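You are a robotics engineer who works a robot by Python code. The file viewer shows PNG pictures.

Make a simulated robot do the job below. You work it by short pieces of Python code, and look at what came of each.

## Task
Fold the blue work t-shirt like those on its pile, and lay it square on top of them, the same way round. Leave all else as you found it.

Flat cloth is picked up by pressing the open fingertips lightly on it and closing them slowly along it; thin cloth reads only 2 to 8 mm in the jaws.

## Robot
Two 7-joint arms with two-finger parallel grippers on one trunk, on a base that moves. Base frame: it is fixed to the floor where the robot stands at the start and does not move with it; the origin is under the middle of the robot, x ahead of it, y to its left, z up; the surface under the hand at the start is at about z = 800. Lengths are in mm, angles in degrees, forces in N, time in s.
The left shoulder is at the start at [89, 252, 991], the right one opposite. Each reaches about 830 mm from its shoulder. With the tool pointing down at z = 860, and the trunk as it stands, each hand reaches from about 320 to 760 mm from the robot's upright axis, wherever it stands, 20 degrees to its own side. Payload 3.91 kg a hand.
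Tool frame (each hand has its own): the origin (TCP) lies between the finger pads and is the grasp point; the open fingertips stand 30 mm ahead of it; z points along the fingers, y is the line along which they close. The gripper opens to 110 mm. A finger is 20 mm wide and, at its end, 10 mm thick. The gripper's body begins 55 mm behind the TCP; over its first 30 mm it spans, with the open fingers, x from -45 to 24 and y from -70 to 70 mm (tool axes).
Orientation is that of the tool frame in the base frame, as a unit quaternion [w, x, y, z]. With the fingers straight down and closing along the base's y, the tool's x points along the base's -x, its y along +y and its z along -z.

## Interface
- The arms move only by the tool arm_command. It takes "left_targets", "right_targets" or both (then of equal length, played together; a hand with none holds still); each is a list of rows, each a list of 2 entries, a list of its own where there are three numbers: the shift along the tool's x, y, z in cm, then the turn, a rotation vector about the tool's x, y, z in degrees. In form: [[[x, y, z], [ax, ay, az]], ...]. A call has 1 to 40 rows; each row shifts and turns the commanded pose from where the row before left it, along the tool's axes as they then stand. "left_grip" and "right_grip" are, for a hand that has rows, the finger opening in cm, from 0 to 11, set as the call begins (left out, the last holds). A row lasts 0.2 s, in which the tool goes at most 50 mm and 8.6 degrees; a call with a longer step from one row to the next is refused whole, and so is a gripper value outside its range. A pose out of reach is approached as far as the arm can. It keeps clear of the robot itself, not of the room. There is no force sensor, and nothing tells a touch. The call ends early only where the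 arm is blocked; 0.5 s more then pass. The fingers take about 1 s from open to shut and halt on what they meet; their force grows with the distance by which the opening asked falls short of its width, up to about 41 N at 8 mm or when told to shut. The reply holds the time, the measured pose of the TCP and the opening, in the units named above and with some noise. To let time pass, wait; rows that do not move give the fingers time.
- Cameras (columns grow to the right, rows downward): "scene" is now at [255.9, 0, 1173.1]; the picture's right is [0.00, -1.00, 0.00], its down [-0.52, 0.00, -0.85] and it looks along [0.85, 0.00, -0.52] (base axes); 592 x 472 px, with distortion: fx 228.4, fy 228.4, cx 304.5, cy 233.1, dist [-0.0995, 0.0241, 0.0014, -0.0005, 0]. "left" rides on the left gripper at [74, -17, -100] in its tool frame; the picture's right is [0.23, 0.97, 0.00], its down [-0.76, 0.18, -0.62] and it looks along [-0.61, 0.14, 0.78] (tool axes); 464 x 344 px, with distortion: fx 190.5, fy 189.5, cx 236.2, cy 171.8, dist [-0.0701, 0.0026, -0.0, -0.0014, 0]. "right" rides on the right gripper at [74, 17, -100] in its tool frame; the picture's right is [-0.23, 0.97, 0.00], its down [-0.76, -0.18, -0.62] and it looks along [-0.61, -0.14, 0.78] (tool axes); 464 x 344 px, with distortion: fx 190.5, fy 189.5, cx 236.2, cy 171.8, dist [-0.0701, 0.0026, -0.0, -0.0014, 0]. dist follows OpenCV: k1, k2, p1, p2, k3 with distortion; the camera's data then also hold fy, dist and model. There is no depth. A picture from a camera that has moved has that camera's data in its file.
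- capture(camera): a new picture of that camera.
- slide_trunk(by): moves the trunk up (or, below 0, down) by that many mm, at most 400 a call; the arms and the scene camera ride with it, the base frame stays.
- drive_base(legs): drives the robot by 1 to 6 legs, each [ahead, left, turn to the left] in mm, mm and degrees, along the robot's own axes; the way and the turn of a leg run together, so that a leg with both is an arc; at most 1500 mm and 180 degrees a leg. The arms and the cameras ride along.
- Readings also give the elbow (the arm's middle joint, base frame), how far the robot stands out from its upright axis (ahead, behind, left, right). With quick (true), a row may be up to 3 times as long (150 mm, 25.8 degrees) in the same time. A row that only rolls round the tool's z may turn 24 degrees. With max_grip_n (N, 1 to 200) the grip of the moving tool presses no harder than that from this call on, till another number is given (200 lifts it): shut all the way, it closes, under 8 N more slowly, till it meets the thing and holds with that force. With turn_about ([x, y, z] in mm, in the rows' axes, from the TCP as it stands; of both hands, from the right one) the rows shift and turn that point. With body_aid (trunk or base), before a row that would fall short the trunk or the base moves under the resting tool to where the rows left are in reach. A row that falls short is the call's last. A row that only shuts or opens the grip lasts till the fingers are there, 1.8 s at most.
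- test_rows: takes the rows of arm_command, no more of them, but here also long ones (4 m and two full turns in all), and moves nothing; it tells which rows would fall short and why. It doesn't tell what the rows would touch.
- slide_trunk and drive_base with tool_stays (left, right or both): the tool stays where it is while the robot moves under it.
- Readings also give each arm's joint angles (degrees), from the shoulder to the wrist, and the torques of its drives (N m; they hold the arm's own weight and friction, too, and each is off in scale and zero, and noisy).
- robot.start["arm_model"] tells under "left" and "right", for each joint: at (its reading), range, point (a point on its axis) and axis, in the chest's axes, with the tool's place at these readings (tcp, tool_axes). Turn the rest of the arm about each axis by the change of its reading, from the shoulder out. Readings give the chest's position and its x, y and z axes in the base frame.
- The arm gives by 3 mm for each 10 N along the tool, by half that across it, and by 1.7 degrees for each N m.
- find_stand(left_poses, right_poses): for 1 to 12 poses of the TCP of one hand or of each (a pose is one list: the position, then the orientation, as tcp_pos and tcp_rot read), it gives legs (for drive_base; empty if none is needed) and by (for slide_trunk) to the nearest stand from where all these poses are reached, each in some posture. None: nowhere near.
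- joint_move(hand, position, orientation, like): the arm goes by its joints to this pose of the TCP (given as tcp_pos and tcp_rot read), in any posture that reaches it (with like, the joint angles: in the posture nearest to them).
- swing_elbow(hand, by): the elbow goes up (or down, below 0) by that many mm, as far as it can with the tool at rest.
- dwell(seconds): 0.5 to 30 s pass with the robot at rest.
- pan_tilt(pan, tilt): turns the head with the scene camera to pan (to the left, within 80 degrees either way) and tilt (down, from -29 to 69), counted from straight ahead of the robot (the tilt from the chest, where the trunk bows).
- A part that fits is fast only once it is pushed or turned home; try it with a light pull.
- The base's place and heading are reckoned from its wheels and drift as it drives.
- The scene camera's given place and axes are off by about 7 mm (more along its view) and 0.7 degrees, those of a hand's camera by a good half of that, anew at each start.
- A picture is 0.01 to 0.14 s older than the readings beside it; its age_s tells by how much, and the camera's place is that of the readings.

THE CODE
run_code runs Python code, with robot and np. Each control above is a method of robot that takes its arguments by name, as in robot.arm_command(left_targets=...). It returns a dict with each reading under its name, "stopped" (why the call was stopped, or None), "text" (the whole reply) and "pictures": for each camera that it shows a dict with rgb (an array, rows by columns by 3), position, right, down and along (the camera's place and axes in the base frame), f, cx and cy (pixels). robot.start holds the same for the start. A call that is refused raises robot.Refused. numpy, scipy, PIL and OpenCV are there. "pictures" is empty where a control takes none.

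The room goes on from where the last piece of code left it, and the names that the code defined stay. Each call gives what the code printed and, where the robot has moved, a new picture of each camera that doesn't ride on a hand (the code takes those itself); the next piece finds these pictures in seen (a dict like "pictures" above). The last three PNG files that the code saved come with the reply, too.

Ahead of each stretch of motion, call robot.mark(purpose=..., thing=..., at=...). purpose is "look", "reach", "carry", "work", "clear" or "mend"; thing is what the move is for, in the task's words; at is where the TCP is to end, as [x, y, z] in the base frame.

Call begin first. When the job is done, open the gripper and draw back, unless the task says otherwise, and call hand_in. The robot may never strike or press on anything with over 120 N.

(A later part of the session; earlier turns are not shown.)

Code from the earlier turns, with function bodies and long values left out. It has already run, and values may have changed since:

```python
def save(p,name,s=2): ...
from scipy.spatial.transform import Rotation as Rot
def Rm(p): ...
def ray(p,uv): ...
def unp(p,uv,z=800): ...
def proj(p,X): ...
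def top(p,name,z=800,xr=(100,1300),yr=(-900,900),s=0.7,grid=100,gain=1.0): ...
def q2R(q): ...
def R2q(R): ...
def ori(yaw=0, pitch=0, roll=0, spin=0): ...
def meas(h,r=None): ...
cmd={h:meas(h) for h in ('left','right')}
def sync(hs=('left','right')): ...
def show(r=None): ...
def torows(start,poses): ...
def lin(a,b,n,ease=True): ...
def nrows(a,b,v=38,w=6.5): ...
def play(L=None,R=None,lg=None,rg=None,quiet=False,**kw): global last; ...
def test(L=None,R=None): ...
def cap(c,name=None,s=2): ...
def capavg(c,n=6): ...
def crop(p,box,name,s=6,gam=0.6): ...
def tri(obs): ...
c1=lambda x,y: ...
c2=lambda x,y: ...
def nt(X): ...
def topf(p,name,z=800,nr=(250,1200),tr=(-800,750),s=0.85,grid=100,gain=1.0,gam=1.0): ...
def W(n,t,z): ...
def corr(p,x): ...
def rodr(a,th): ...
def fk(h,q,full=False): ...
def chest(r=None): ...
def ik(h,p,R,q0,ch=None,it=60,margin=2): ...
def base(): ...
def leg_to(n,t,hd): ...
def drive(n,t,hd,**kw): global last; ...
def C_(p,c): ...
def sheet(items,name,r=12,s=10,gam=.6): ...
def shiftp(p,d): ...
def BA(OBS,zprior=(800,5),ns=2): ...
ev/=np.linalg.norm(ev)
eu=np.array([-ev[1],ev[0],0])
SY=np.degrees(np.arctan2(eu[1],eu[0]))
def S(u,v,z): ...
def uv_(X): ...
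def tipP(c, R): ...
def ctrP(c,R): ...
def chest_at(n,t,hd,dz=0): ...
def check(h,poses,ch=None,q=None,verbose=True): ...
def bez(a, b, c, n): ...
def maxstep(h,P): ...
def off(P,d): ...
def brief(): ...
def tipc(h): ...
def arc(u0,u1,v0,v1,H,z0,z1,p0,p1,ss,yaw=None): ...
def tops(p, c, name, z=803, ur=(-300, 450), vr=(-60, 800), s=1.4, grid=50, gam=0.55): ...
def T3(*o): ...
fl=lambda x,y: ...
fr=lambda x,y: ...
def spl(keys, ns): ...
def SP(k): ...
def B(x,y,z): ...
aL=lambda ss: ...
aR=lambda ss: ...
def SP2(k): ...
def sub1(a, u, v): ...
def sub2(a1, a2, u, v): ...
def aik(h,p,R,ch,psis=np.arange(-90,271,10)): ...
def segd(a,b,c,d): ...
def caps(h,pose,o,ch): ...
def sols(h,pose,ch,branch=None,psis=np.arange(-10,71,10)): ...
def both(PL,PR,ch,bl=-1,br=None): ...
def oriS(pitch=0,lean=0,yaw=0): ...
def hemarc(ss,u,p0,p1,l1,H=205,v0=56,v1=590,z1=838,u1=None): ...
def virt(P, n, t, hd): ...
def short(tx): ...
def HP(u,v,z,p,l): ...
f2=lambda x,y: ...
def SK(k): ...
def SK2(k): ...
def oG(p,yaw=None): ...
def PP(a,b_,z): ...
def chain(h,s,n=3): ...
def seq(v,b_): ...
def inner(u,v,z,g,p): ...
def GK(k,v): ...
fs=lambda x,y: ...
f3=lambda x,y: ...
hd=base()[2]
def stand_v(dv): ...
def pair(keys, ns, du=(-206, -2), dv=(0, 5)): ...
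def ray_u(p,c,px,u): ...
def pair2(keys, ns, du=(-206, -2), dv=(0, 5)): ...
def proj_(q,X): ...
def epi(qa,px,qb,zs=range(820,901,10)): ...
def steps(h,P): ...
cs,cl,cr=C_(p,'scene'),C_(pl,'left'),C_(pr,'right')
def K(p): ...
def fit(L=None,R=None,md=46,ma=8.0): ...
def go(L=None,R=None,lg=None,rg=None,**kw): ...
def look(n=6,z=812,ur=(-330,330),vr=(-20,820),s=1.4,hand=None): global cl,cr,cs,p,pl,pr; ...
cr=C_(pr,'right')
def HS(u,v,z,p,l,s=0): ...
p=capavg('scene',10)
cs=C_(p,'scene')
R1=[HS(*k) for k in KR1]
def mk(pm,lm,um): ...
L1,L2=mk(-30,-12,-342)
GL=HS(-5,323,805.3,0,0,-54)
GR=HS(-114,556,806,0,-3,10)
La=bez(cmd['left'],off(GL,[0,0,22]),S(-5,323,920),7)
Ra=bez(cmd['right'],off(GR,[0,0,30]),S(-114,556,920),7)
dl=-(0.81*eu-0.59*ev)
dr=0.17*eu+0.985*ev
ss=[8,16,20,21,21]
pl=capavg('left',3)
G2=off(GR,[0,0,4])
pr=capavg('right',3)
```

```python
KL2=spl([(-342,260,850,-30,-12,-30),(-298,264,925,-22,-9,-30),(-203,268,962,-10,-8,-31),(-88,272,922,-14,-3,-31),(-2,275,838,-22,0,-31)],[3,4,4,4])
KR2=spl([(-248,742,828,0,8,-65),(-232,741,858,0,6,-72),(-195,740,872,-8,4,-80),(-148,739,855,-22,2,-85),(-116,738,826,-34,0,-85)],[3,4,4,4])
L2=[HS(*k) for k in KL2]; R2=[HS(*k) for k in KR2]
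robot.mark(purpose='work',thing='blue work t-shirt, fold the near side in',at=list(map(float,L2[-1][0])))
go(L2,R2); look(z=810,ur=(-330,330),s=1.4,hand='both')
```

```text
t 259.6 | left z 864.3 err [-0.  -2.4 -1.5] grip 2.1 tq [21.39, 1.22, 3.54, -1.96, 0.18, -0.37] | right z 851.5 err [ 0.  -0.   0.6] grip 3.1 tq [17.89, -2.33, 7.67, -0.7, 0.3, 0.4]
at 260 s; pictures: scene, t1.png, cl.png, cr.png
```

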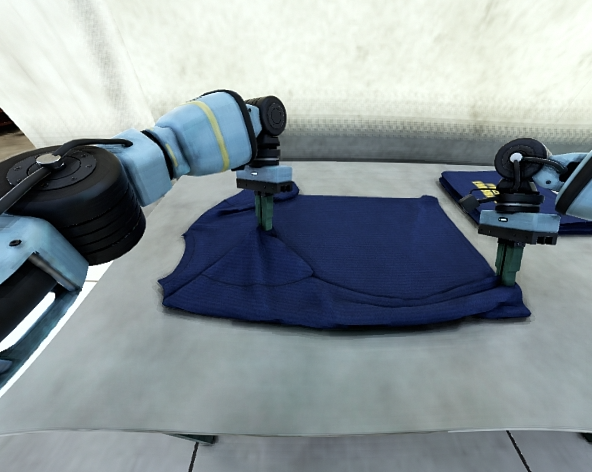

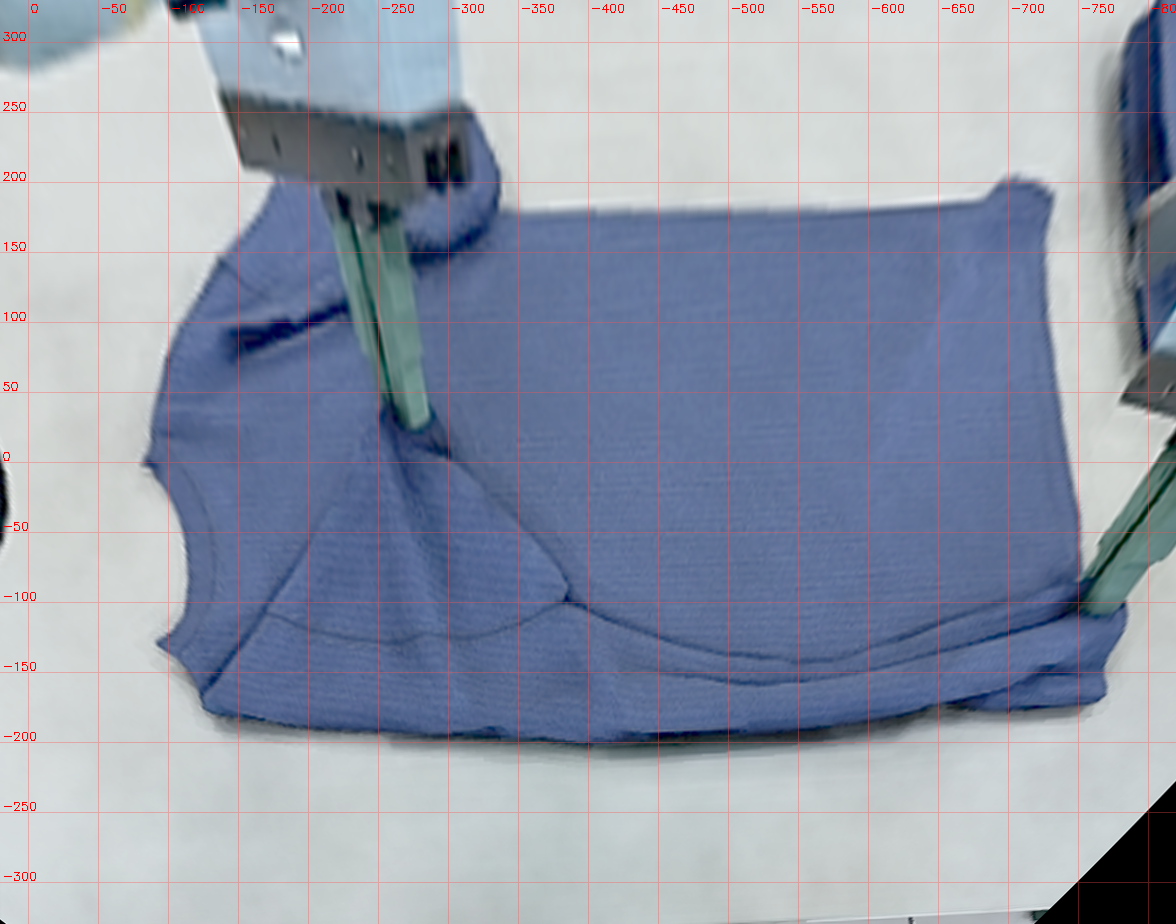

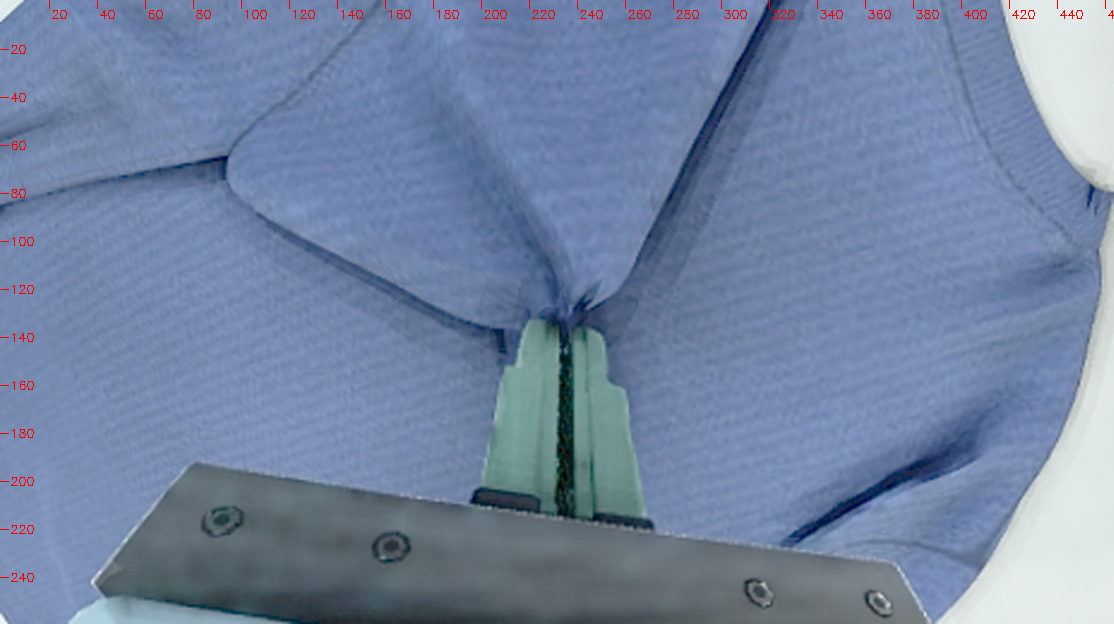

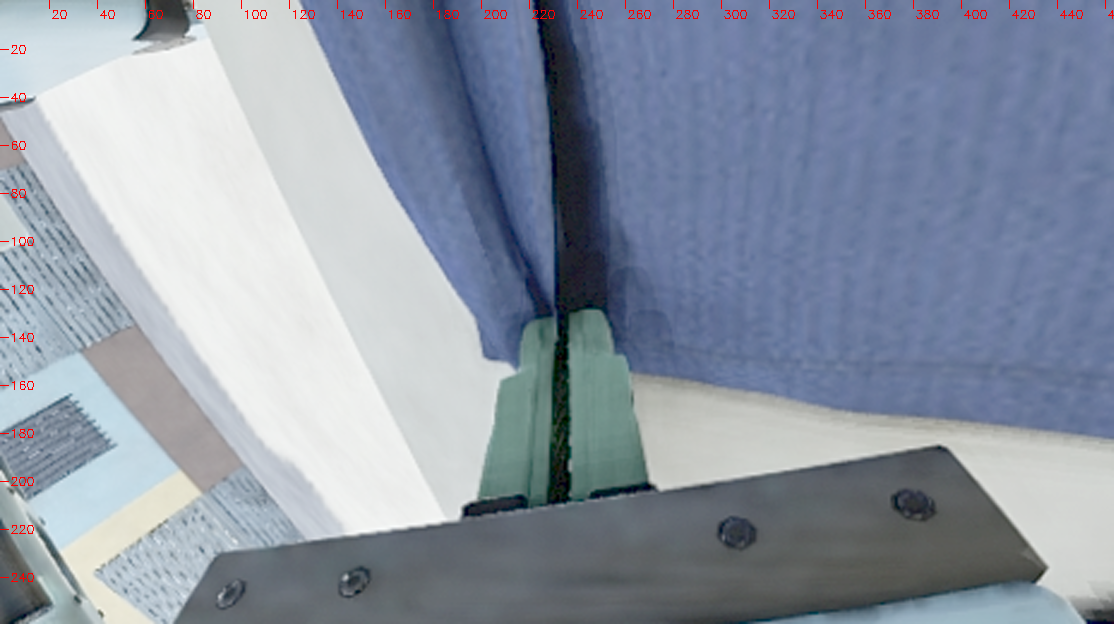

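```python
EL=HS(2,274,820,-24,0,-31); ER=HS(-114,744,818,-36,0,-85)
go(lin(cmd['left'],EL,2),lin(cmd['right'],ER,2))
robot.mark(purpose='clear',thing='near side of the blue work t-shirt',at=list(map(float,S(150,235,950))))
UL=HS(32,258,850,-14,0,-31); UR=HS(-82,744,848,-28,0,-85)
AL=HS(165,228,915,18,0,-20); AR=HS(85,712,915,10,0,-80)
L=[EL,off(EL,eu*3),off(EL,eu*10-ev*8)]+lin(off(EL,eu*10-ev*8),UL,2,False)+bez(UL,AL,S(60,240,945),7)
R=[ER,off(ER,eu*3),off(ER,eu*12)]+lin(off(ER,eu*12),UR,2,False)+bez(UR,AR,S(-40,730,945),7)
if go(L,R,3.2,3.2):
    robot.mark(purpose='reach',thing='far sleeve and far hem corner of the blue work t-shirt',at=list(map(float,S(250,230,945))))
    drive(175,258,hd); sync(); print(tipc('left'),tipc('right'))
look(z=808,ur=(-280,380),hand='both')
```

```text
t 260.7 | left z 846.4 err [-1.  -1.5 -1. ] grip 2.1 tq [21.84, 1.42, 2.92, -1.9, 0.14, -0.29] | right z 842.3 err [-1.9 -1.   0. ] grip 3.1 tq [18.17, -1.87, 8.01, -0.61, 0.26, 0.39]
NOT MOVED: left hand would fall short: row 3 (row 3: joint 6 at its end (1 is at the shoulder); short by 6.0 mm and 0.0 degrees; no clear posture reaches the last pose from here; it does with the base 100.0 mm ahead and 0.0 to the left; it does with the tool turned by [2.0, -30.0, 4.0] degrees about the base axes; with body_aid the robot looks for a place from which the rows are in reach)
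at 261 s; pictures: scene, t1.png, cl.png, cr.png
```

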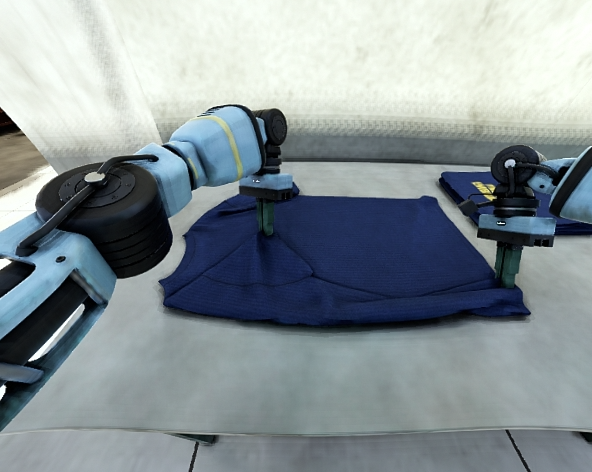

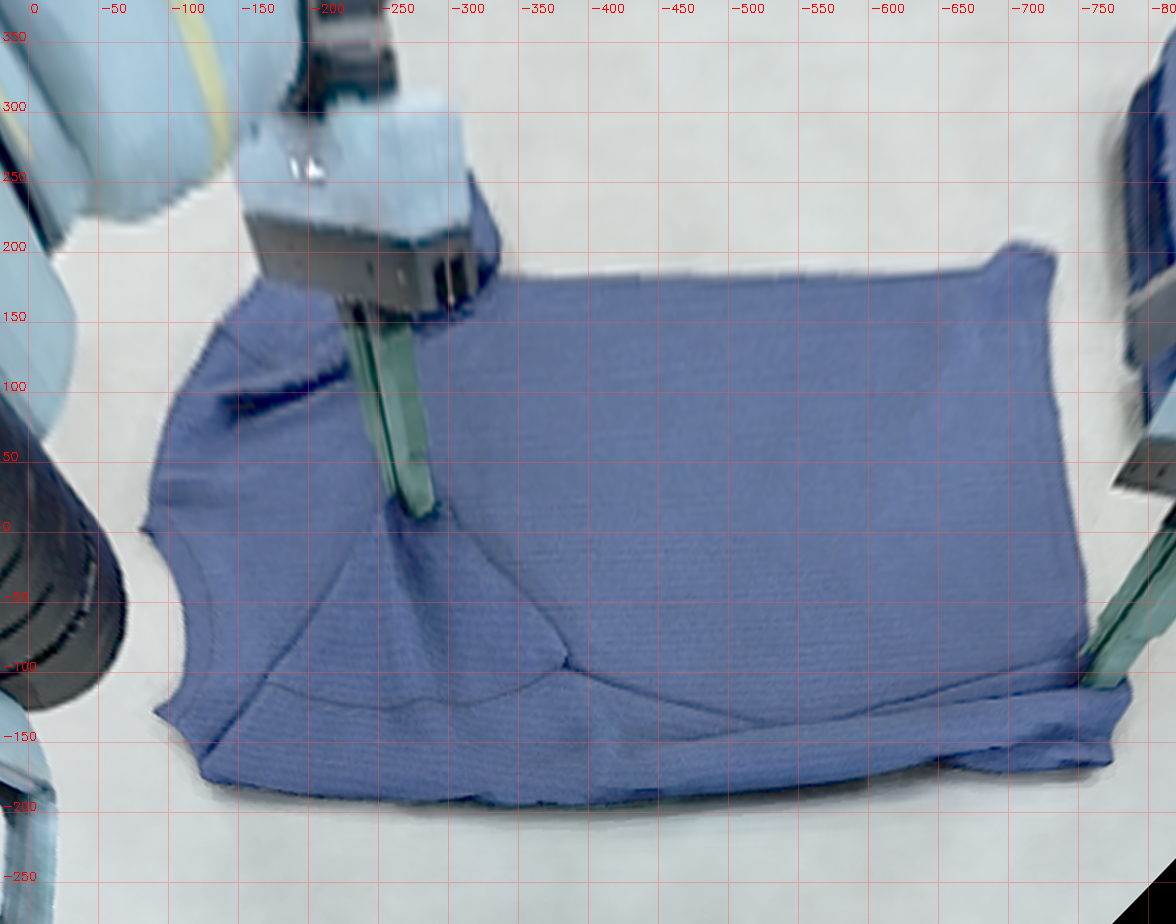

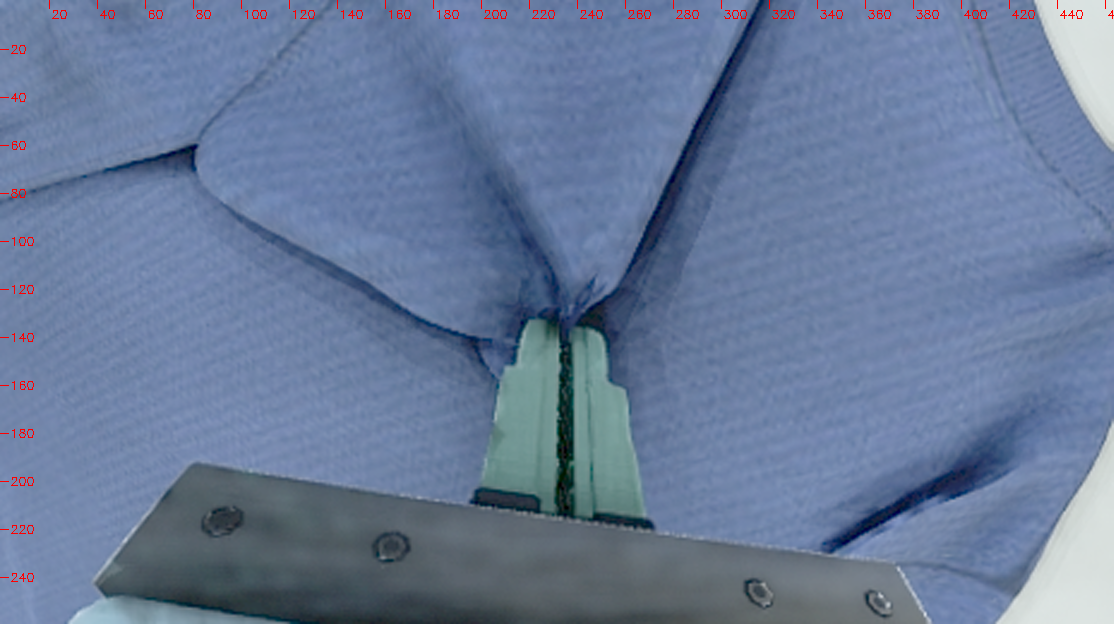

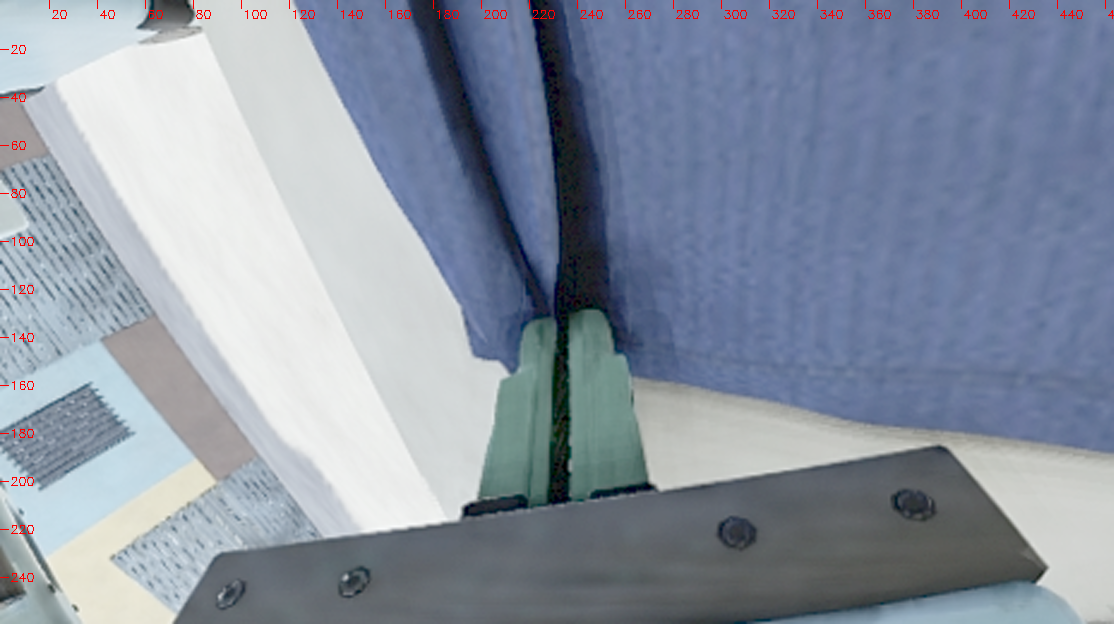

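```python
E2=HS(4,273,821,-21,0,-31); E3=HS(12,266,824,-17,0,-31); UL=HS(32,258,852,-8,0,-31)
L=[EL,E2,E3]+lin(E3,UL,2,False)+bez(UL,AL,S(60,240,945),7)
if go(L,R,3.2,3.2):
    robot.mark(purpose='reach',thing='far sleeve and far hem corner of the blue work t-shirt',at=list(map(float,S(250,230,945))))
    drive(175,258,hd); sync(); print(tipc('left'),tipc('right'))
look(z=808,ur=(-280,380),hand='both')
```

```text
NOT MOVED: left hand would fall short: row 12 (row 12: the arm is stretched; short by 8.0 mm and 0.0 degrees; no clear posture reaches the last pose from here; it does with the base 100.0 mm ahead and 0.0 to the left; it does with the tool turned by [2.0, -30.0, 4.0] degrees about the base axes; with body_aid the robot looks for a place from which the rows are in reach)
at 261 s; pictures: scene, t1.png, cl.png, cr.png
```

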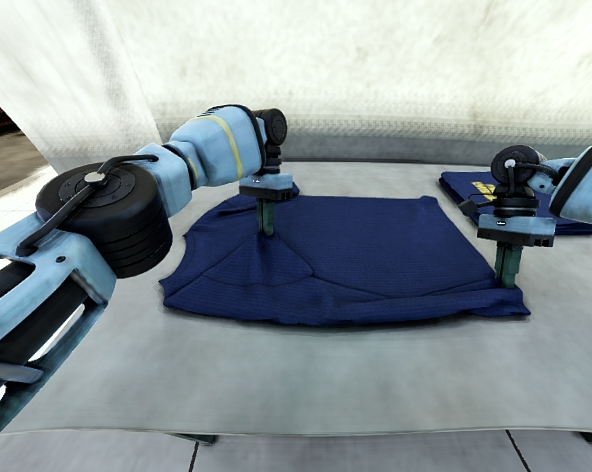

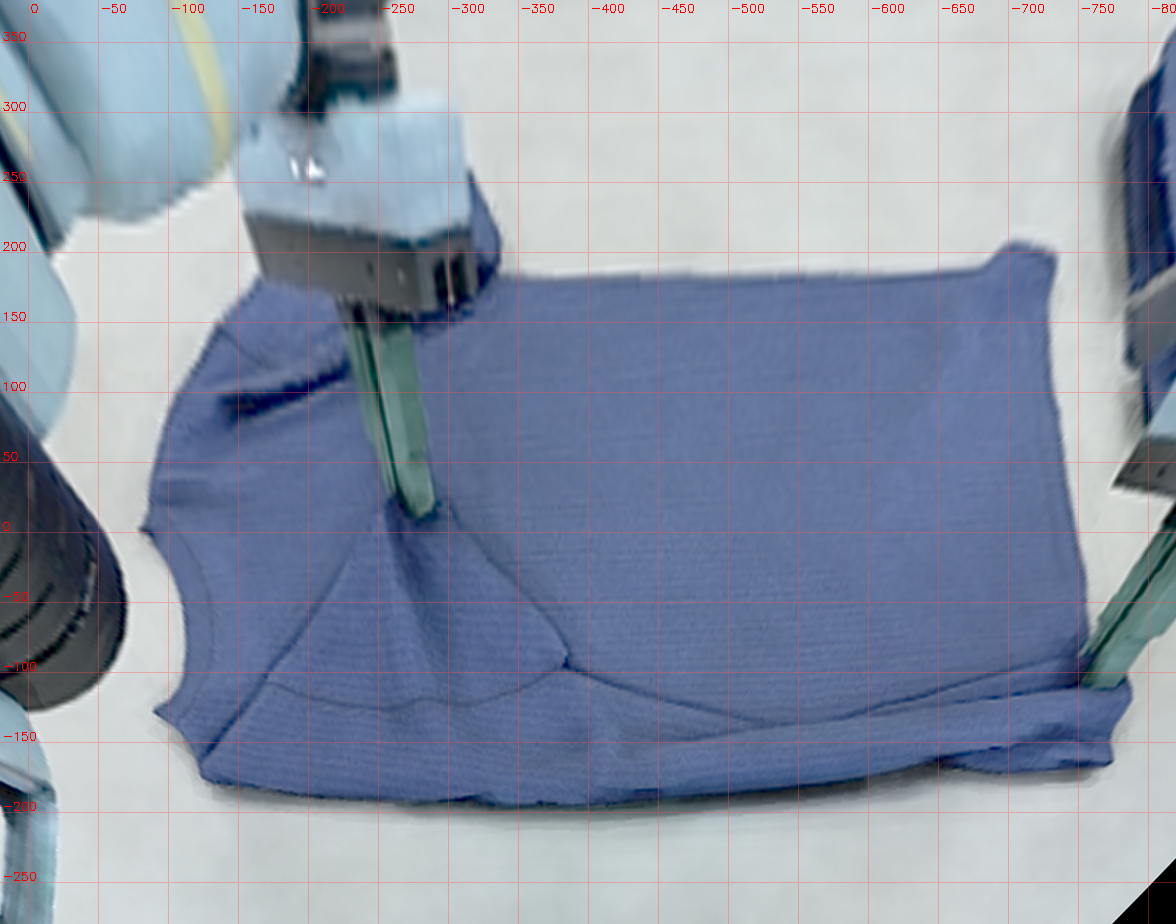

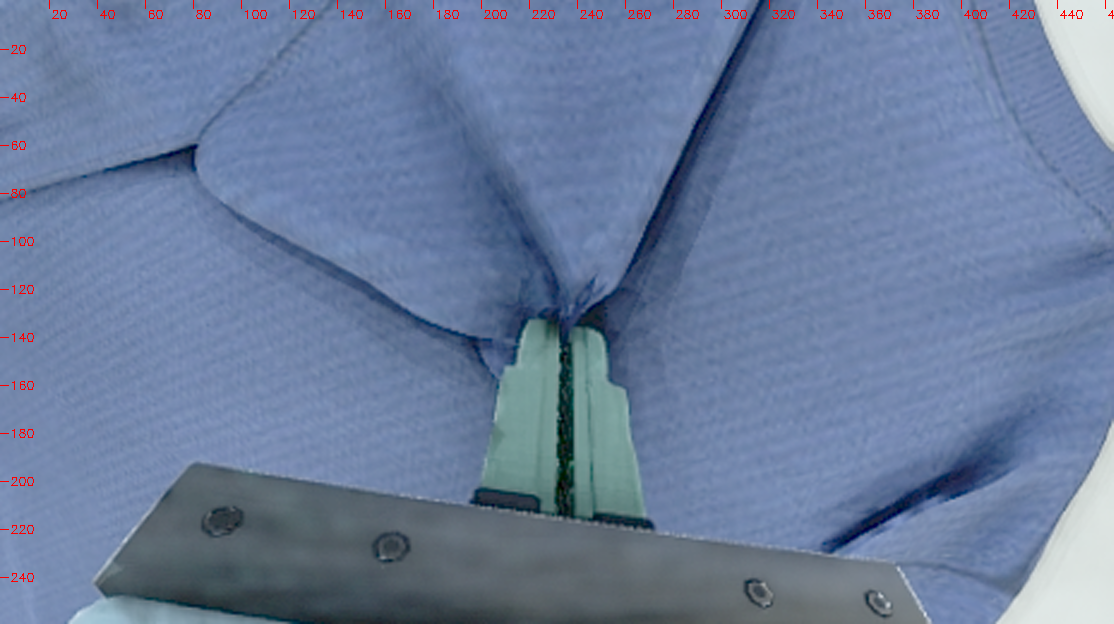

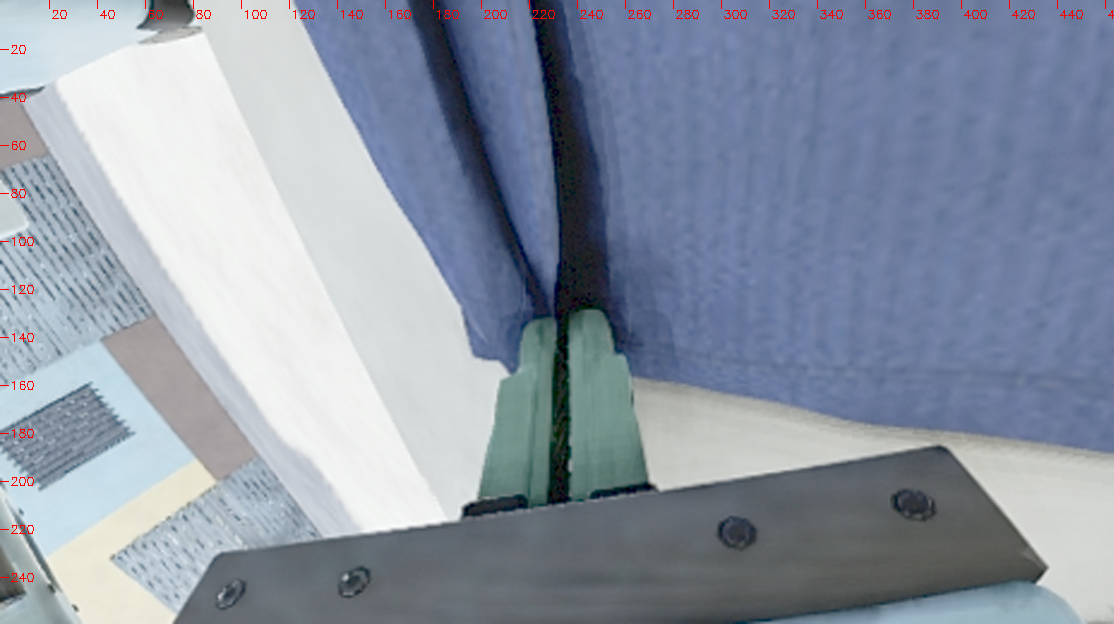

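```python
def HY(u,v,z,yaw,p,l=0): return ctrP(S(u,v,z),ori(SY+yaw,p,l))
AL=HY(130,222,905,-35,28); AR=HS(60,712,905,2,0,-86)
L=[EL,E2,E3]+lin(E3,UL,2,False)+bez(UL,AL,S(50,240,935),7)
R=[ER,off(ER,eu*3),off(ER,eu*12)]+lin(off(ER,eu*12),UR,2,False)+bez(UR,AR,S(-50,730,935),7)
if go(L,R,3.2,3.2):
    robot.mark(purpose='reach',thing='far sleeve and far hem corner of the blue work t-shirt',at=list(map(float,S(240,225,930))))
    drive(198,258,hd); sync(); print(tipc('left'),tipc('right'))
    look(z=808,ur=(-280,380),hand='both')
```

```text
t 264.0 | left z 930.1 err [ 1.9 -1.9 -1.4] grip 32.2 tq [20.43, -1.31, 4.97, -1.86, -0.06, 0.42] | right z 935.5 err [ 0.4 -2.1  0.5] grip 31.9 tq [20.79, -2.36, 7.25, -1.36, -0.01, -0.26]
leg [108.8, -4.3, 0.1] took 1.6000000000000227 base nt [[197.1 257.4   0. ]] -16.1
t 265.6 stopped None base [263.1, 189.4, -16.1] chest [330.4, 173.1, 1007.3] out [770.0, 321.0, 421.0, 515.0] trunk [-255.0, 260.0]
  left [1008.4  128.1  929.9] err [ 2.5 -1.4 -1.6] rot err 0.1 grip 32.2 q [137.8, 22.4, -93.8, 57.8, 100.4, -68.4, -3.2] elb [741.7, 421.0, 1058.4] tq [20.92, 0.06, 5.36, -1.47, 0.05, 0.32, 0.02]
  right [ 785.  -322.2  934.2] err [-0.4 -1.2 -0.8] rot err 0.2 grip 31.9 q [148.5, 39.8, -107.9, 64.8, -74.2, 92.8, -67.7] elb [472.6, -328.4, 1093.1] tq [20.56, -2.25, 7.55, -1.59, 0.04, -0.16, 0.23]
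[240.6 220.1 903.4] [168.6 711.1 904.2]
at 266 s; pictures: scene, t1.png, cl.png, cr.png
```

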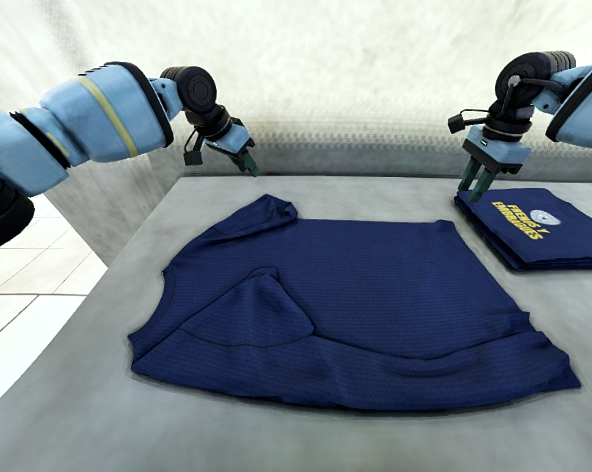

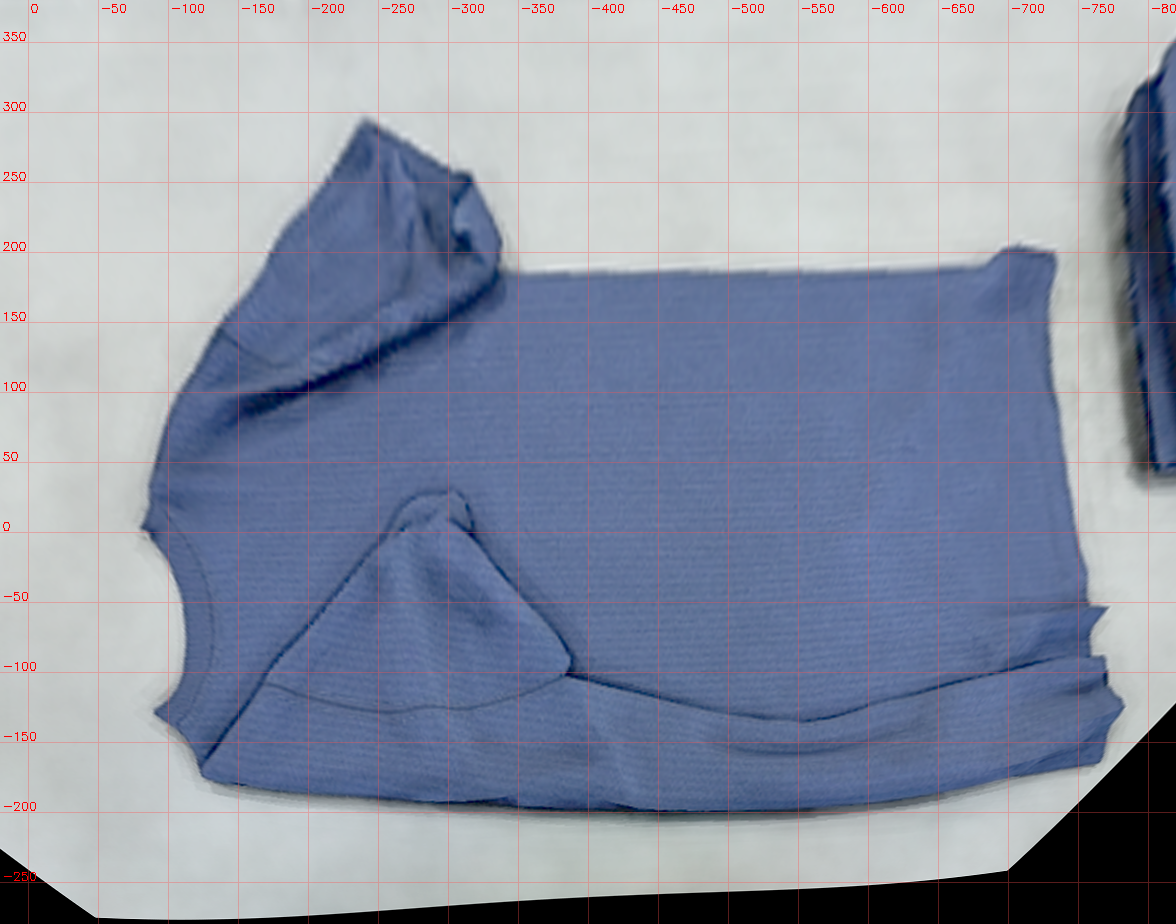

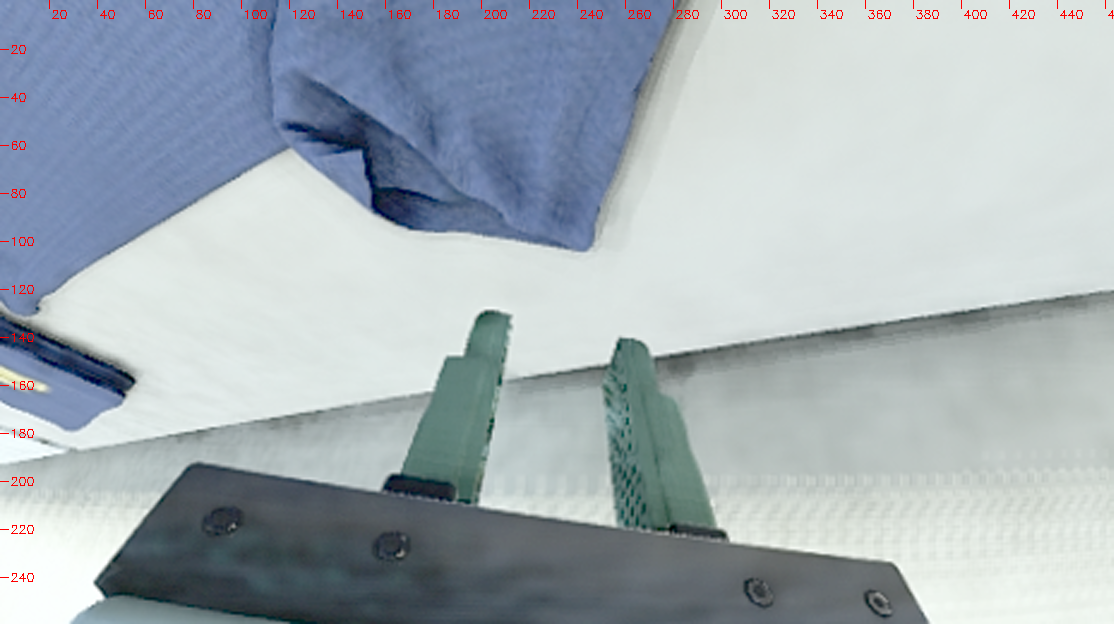

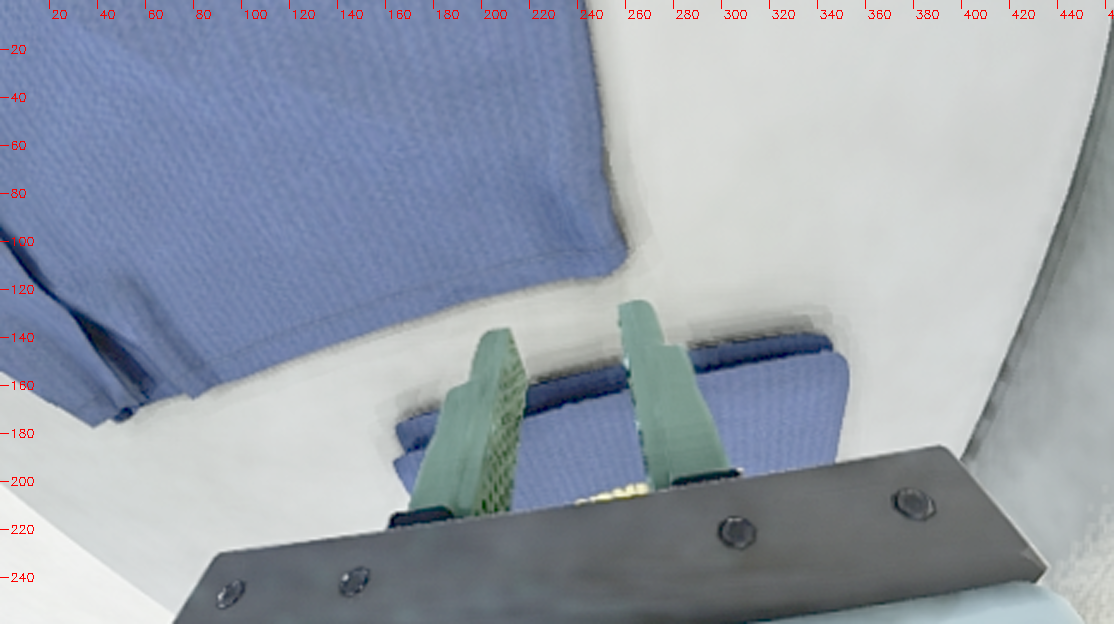

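```python
print('tip',T3((cs,(267,194)),(cl,(245,103))))
print('hem',T3((cs,(454,222)),(cr,(254,114))),T3((cs,(440,220)),(cr,(261,104))))
print(uv_(unp(cl,[(248,85),(256,63),(265,38),(275,15)],806)))
print(uv_(unp(cr,[(257,92),(252,70),(248,40),(225,115)],806)))
crop(p,(160,180,320,290),'c1.png',6,.42)
def TY(u,v,z,yaw,p): return tipP(S(u,v,z),ori(SY+yaw,p))
def path(keys,ns):
    # keys: (tip position uvz, Rot); smooth through them
    P=spl([k[0] for k in keys],ns); t=np.r_[0,np.cumsum(ns)]
    from scipy.spatial.transform import RotationSpline
    rs=RotationSpline(t,Rot.concatenate([k[1] for k in keys]))
    return [ctrP(S(*P[i]),rs(i+1)) for i in range(len(P))]
GL=TY(255,228,800,-35,32); GR=HS(181,708,800.5,0,0,-90)
KL=[((251,250,805),ori(SY-35,32)),((215,250,890),ori(SY,28,-10,-60)),((105,251,955),ori(SY,24,-6,-90)),((-15,252,915),ori(SY,20,-6,-108)),((-85,253,845),ori(SY,18,-8,-115))]
KR=[((160,708,802),ori(SY,0,0,-90)),((146,710,842),ori(SY,6,0,-90)),((108,713,866),ori(SY,18,0,-90)),((70,715,852),ori(SY,32,0,-90)),((48,716,828),ori(SY,40,0,-90))]
L1=path(KL,[4,4,4,4]); R1=path(KR,[4,4,4,4])
La=bez(cmd['left'],off(GL,[0,0,22]),S(250,228,900),5); Ra=bez(cmd['right'],off(GR,[0,0,22]),S(181,708,900),5)
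print(test(La+[GL]+L1,Ra+[GR]+R1)[:600])
```

```text
tip (array([293.5, 243.7, 805.8]), [1.3, 1.3])
hem (array([186.3, 729. , 815.4]), [1.3, 1.3]) (array([199.8, 711.3, 808.9]), [8.2, 8.2])
[[266.4 228.9 806. ]
 [243.  211.3 806. ]
 [221.8 195.5 806. ]
 [206.3 182.3 806. ]]
[[193.6 705.4 806. ]
 [190.5 680.9 806. ]
 [189.6 651.9 806. ]
 [151.8 726.9 806. ]]
every row is in reach
at 266 s; pictures: scene, c1.png
```

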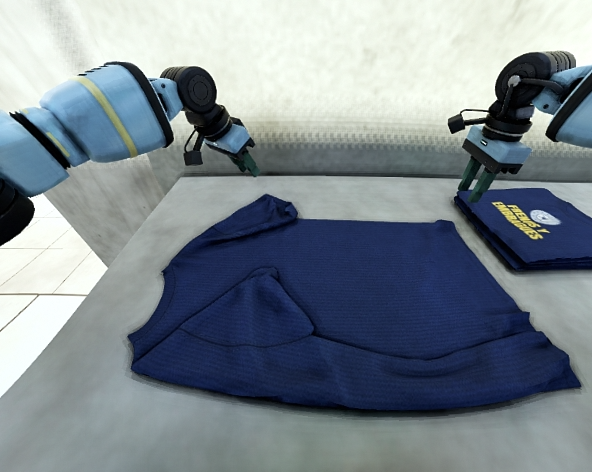

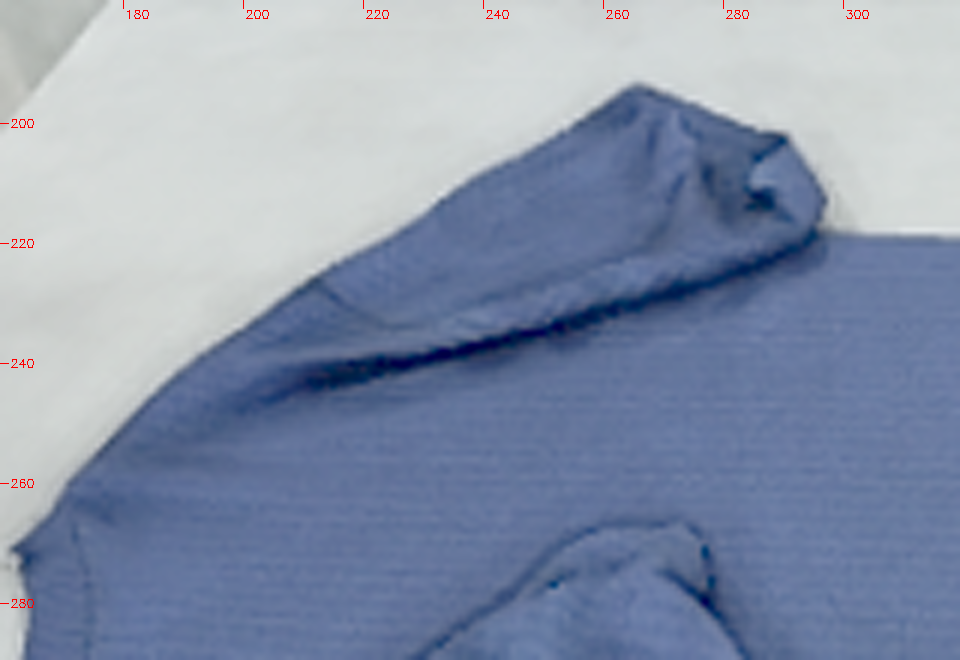

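```python
GL=TY(259,229,800.3,-35,32); GR=HS(187,709,801.5,0,0,-90)
La=bez(cmd['left'],off(GL,[0,0,20]),S(250,226,900),5); Ra=bez(cmd['right'],off(GR,[0,0,20]),S(187,709,900),5)
robot.mark(purpose='reach',thing='far sleeve and far hem corner of the blue work t-shirt',at=list(map(float,GL[0])))
go(La+lin(La[-1],GL,3),Ra+lin(Ra[-1],GR,3),4.4,4.4); print(tipc('left'),tipc('right'))
dl=-(0.57*eu-0.82*ev); dr=-eu
go([off(GL,dl*s) for s in ss],[off(GR,dr*s) for s in ss],0,0); print(tipc('left'),tipc('right'))
pl=capavg('left',3); crop(pl,(100,0,400,230),'c2.png',3,.42); pr=capavg('right',3); crop(pr,(100,0,400,230),'c3.png',3,.42)
```

```text
t 268.4 | left z 832.5 err [-0.2  1.2  1.5] grip 44.2 tq [19.43, -0.08, 4.72, -0.91, 0.08, 0.11] | right z 834.0 err [0.2 2.7 2.5] grip 43.7 tq [21.2, -0.94, 6.84, -1.17, 0.07, -0.11]
[265.4 232.9 807.1] [186.4 706.3 804. ]
t 269.6 | left z 833.5 err [1.1 1.4 2.5] grip 2.7 tq [19.66, -0.69, 4.8, -1.28, -0.03, 0.09] | right z 834.0 err [-0.5  1.8  2.5] grip 3.1 tq [20.14, -0.63, 7.2, -1.3, 0.14, -0.13]
[254.7 249.5 808.1] [165.  707.4 804. ]
at 270 s; pictures: scene, c2.png, c3.png
```

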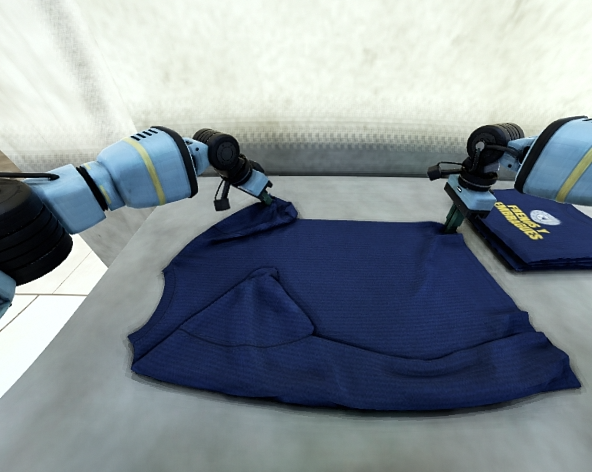

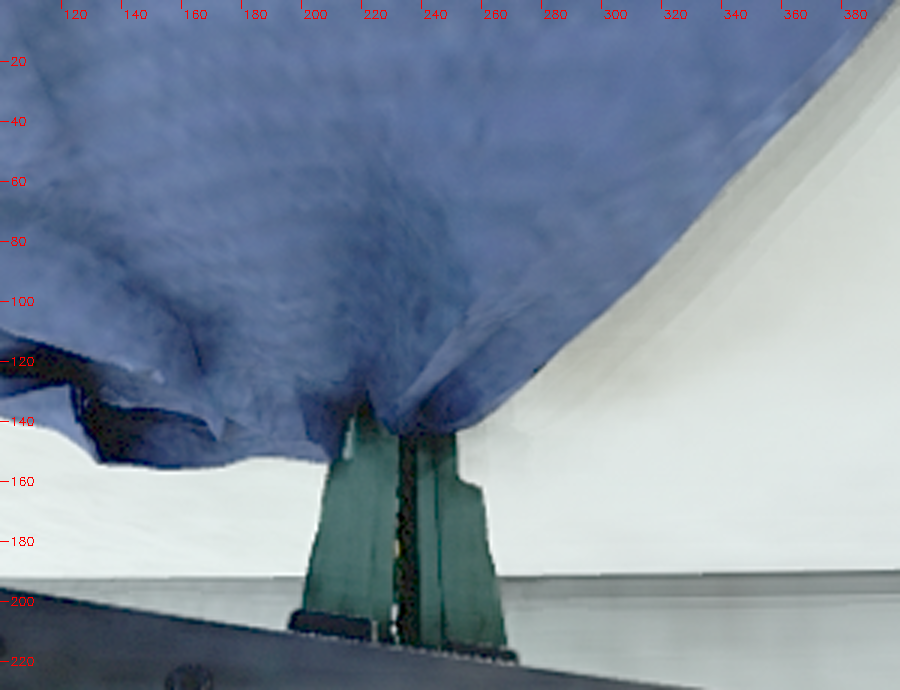

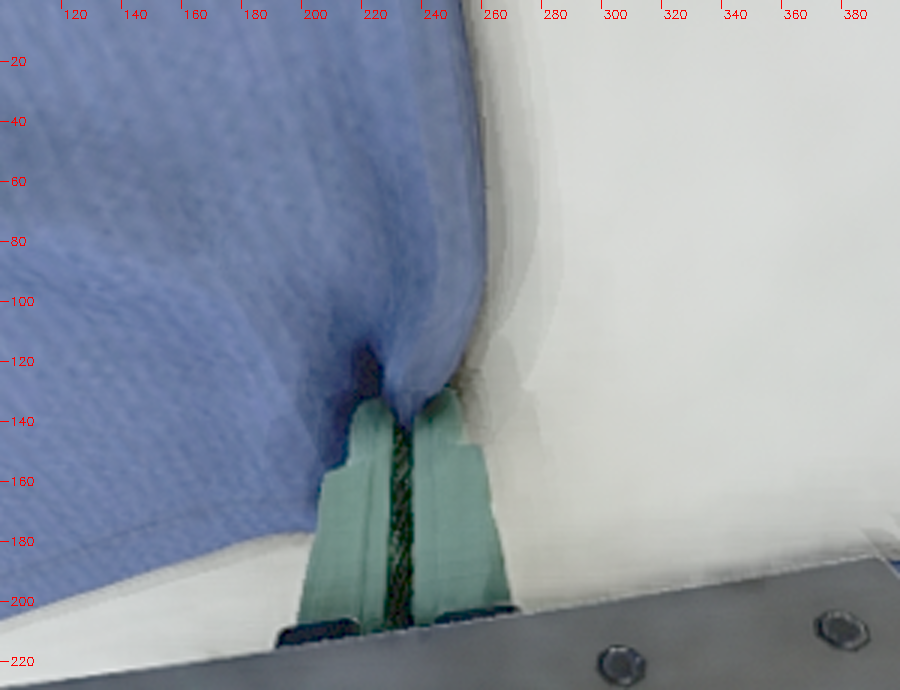

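```python
KL=[((254,249,806),ori(SY-35,32)),((218,249,888),ori(SY,28,-10,-60)),((108,250,945),ori(SY,24,-6,-90)),((-8,251,908),ori(SY,20,-6,-108)),((-75,252,848),ori(SY,18,-8,-115))]
KR=[((165,709,803),ori(SY,0,0,-90)),((152,711,840),ori(SY,6,0,-90)),((114,714,860),ori(SY,18,0,-90)),((74,717,848),ori(SY,32,0,-90)),((52,718,829),ori(SY,40,0,-90))]
L1=path(KL,[4,4,4,4]); R1=path(KR,[4,4,4,4])
robot.mark(purpose='work',thing='blue work t-shirt, fold the far side in',at=list(map(float,L1[-1][0])))
if go(L1,R1): look(z=812,ur=(-280,300),hand='both')
```

```text
t 274.0 | left z 875.7 err [-1.3  0.4 -0.6] grip 2.6 tq [13.0, -1.19, 5.47, -2.48, -0.32, -0.03] | right z 853.6 err [0.7 0.9 1.6] grip 3.1 tq [11.16, -3.46, 7.32, -0.19, -0.46, -0.47]
at 274 s; pictures: scene, t1.png, cl.png, cr.png
```

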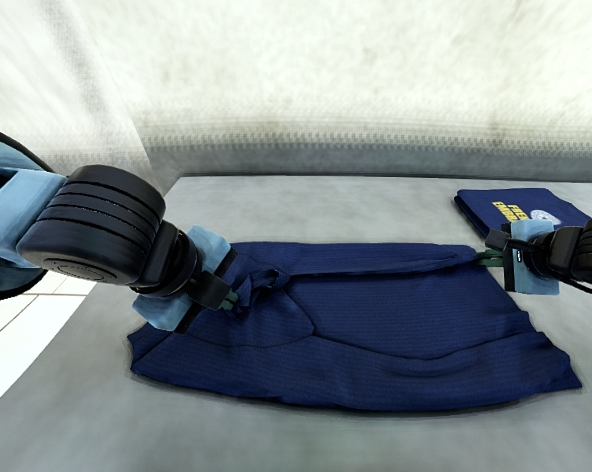

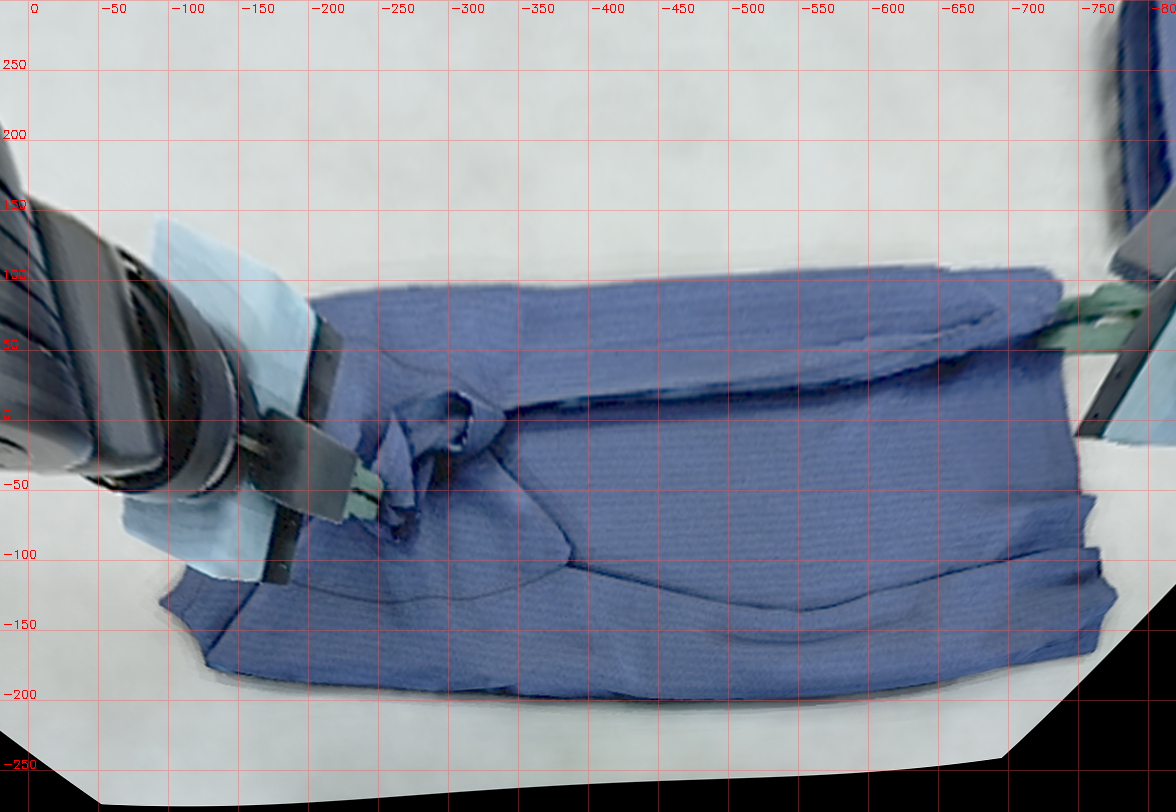

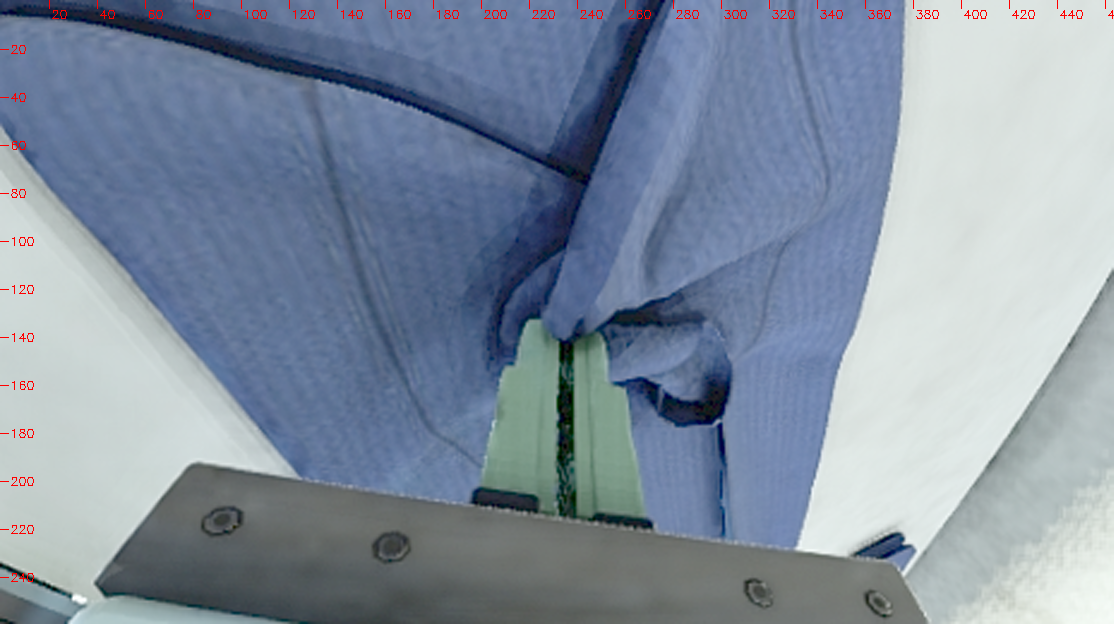

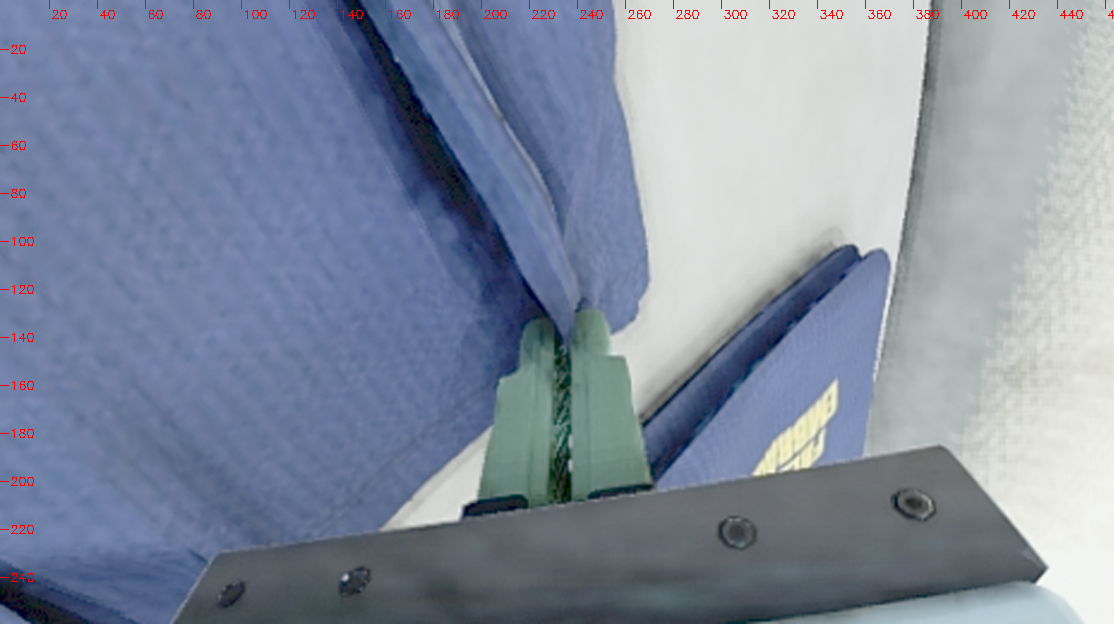

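```python
EL=ctrP(S(-100,257,828),ori(SY,18,-8,-115)); ER=ctrP(S(24,721,820),ori(SY,42,0,-90))
if go(lin(cmd['left'],EL,3),lin(cmd['right'],ER,3)): look(z=814,ur=(-280,300),hand='left')
```

```text
t 275.3 | left z 857.1 err [-0.9  1.4  0.8] grip 2.6 tq [12.22, -1.58, 5.16, -2.23, -0.18, -0.03] | right z 842.2 err [-1.1  3.5 -0.1] grip 3.1 tq [9.27, -1.98, 7.48, 0.35, -0.53, -0.46]
at 275 s; pictures: scene, t1.png, cl.png
```

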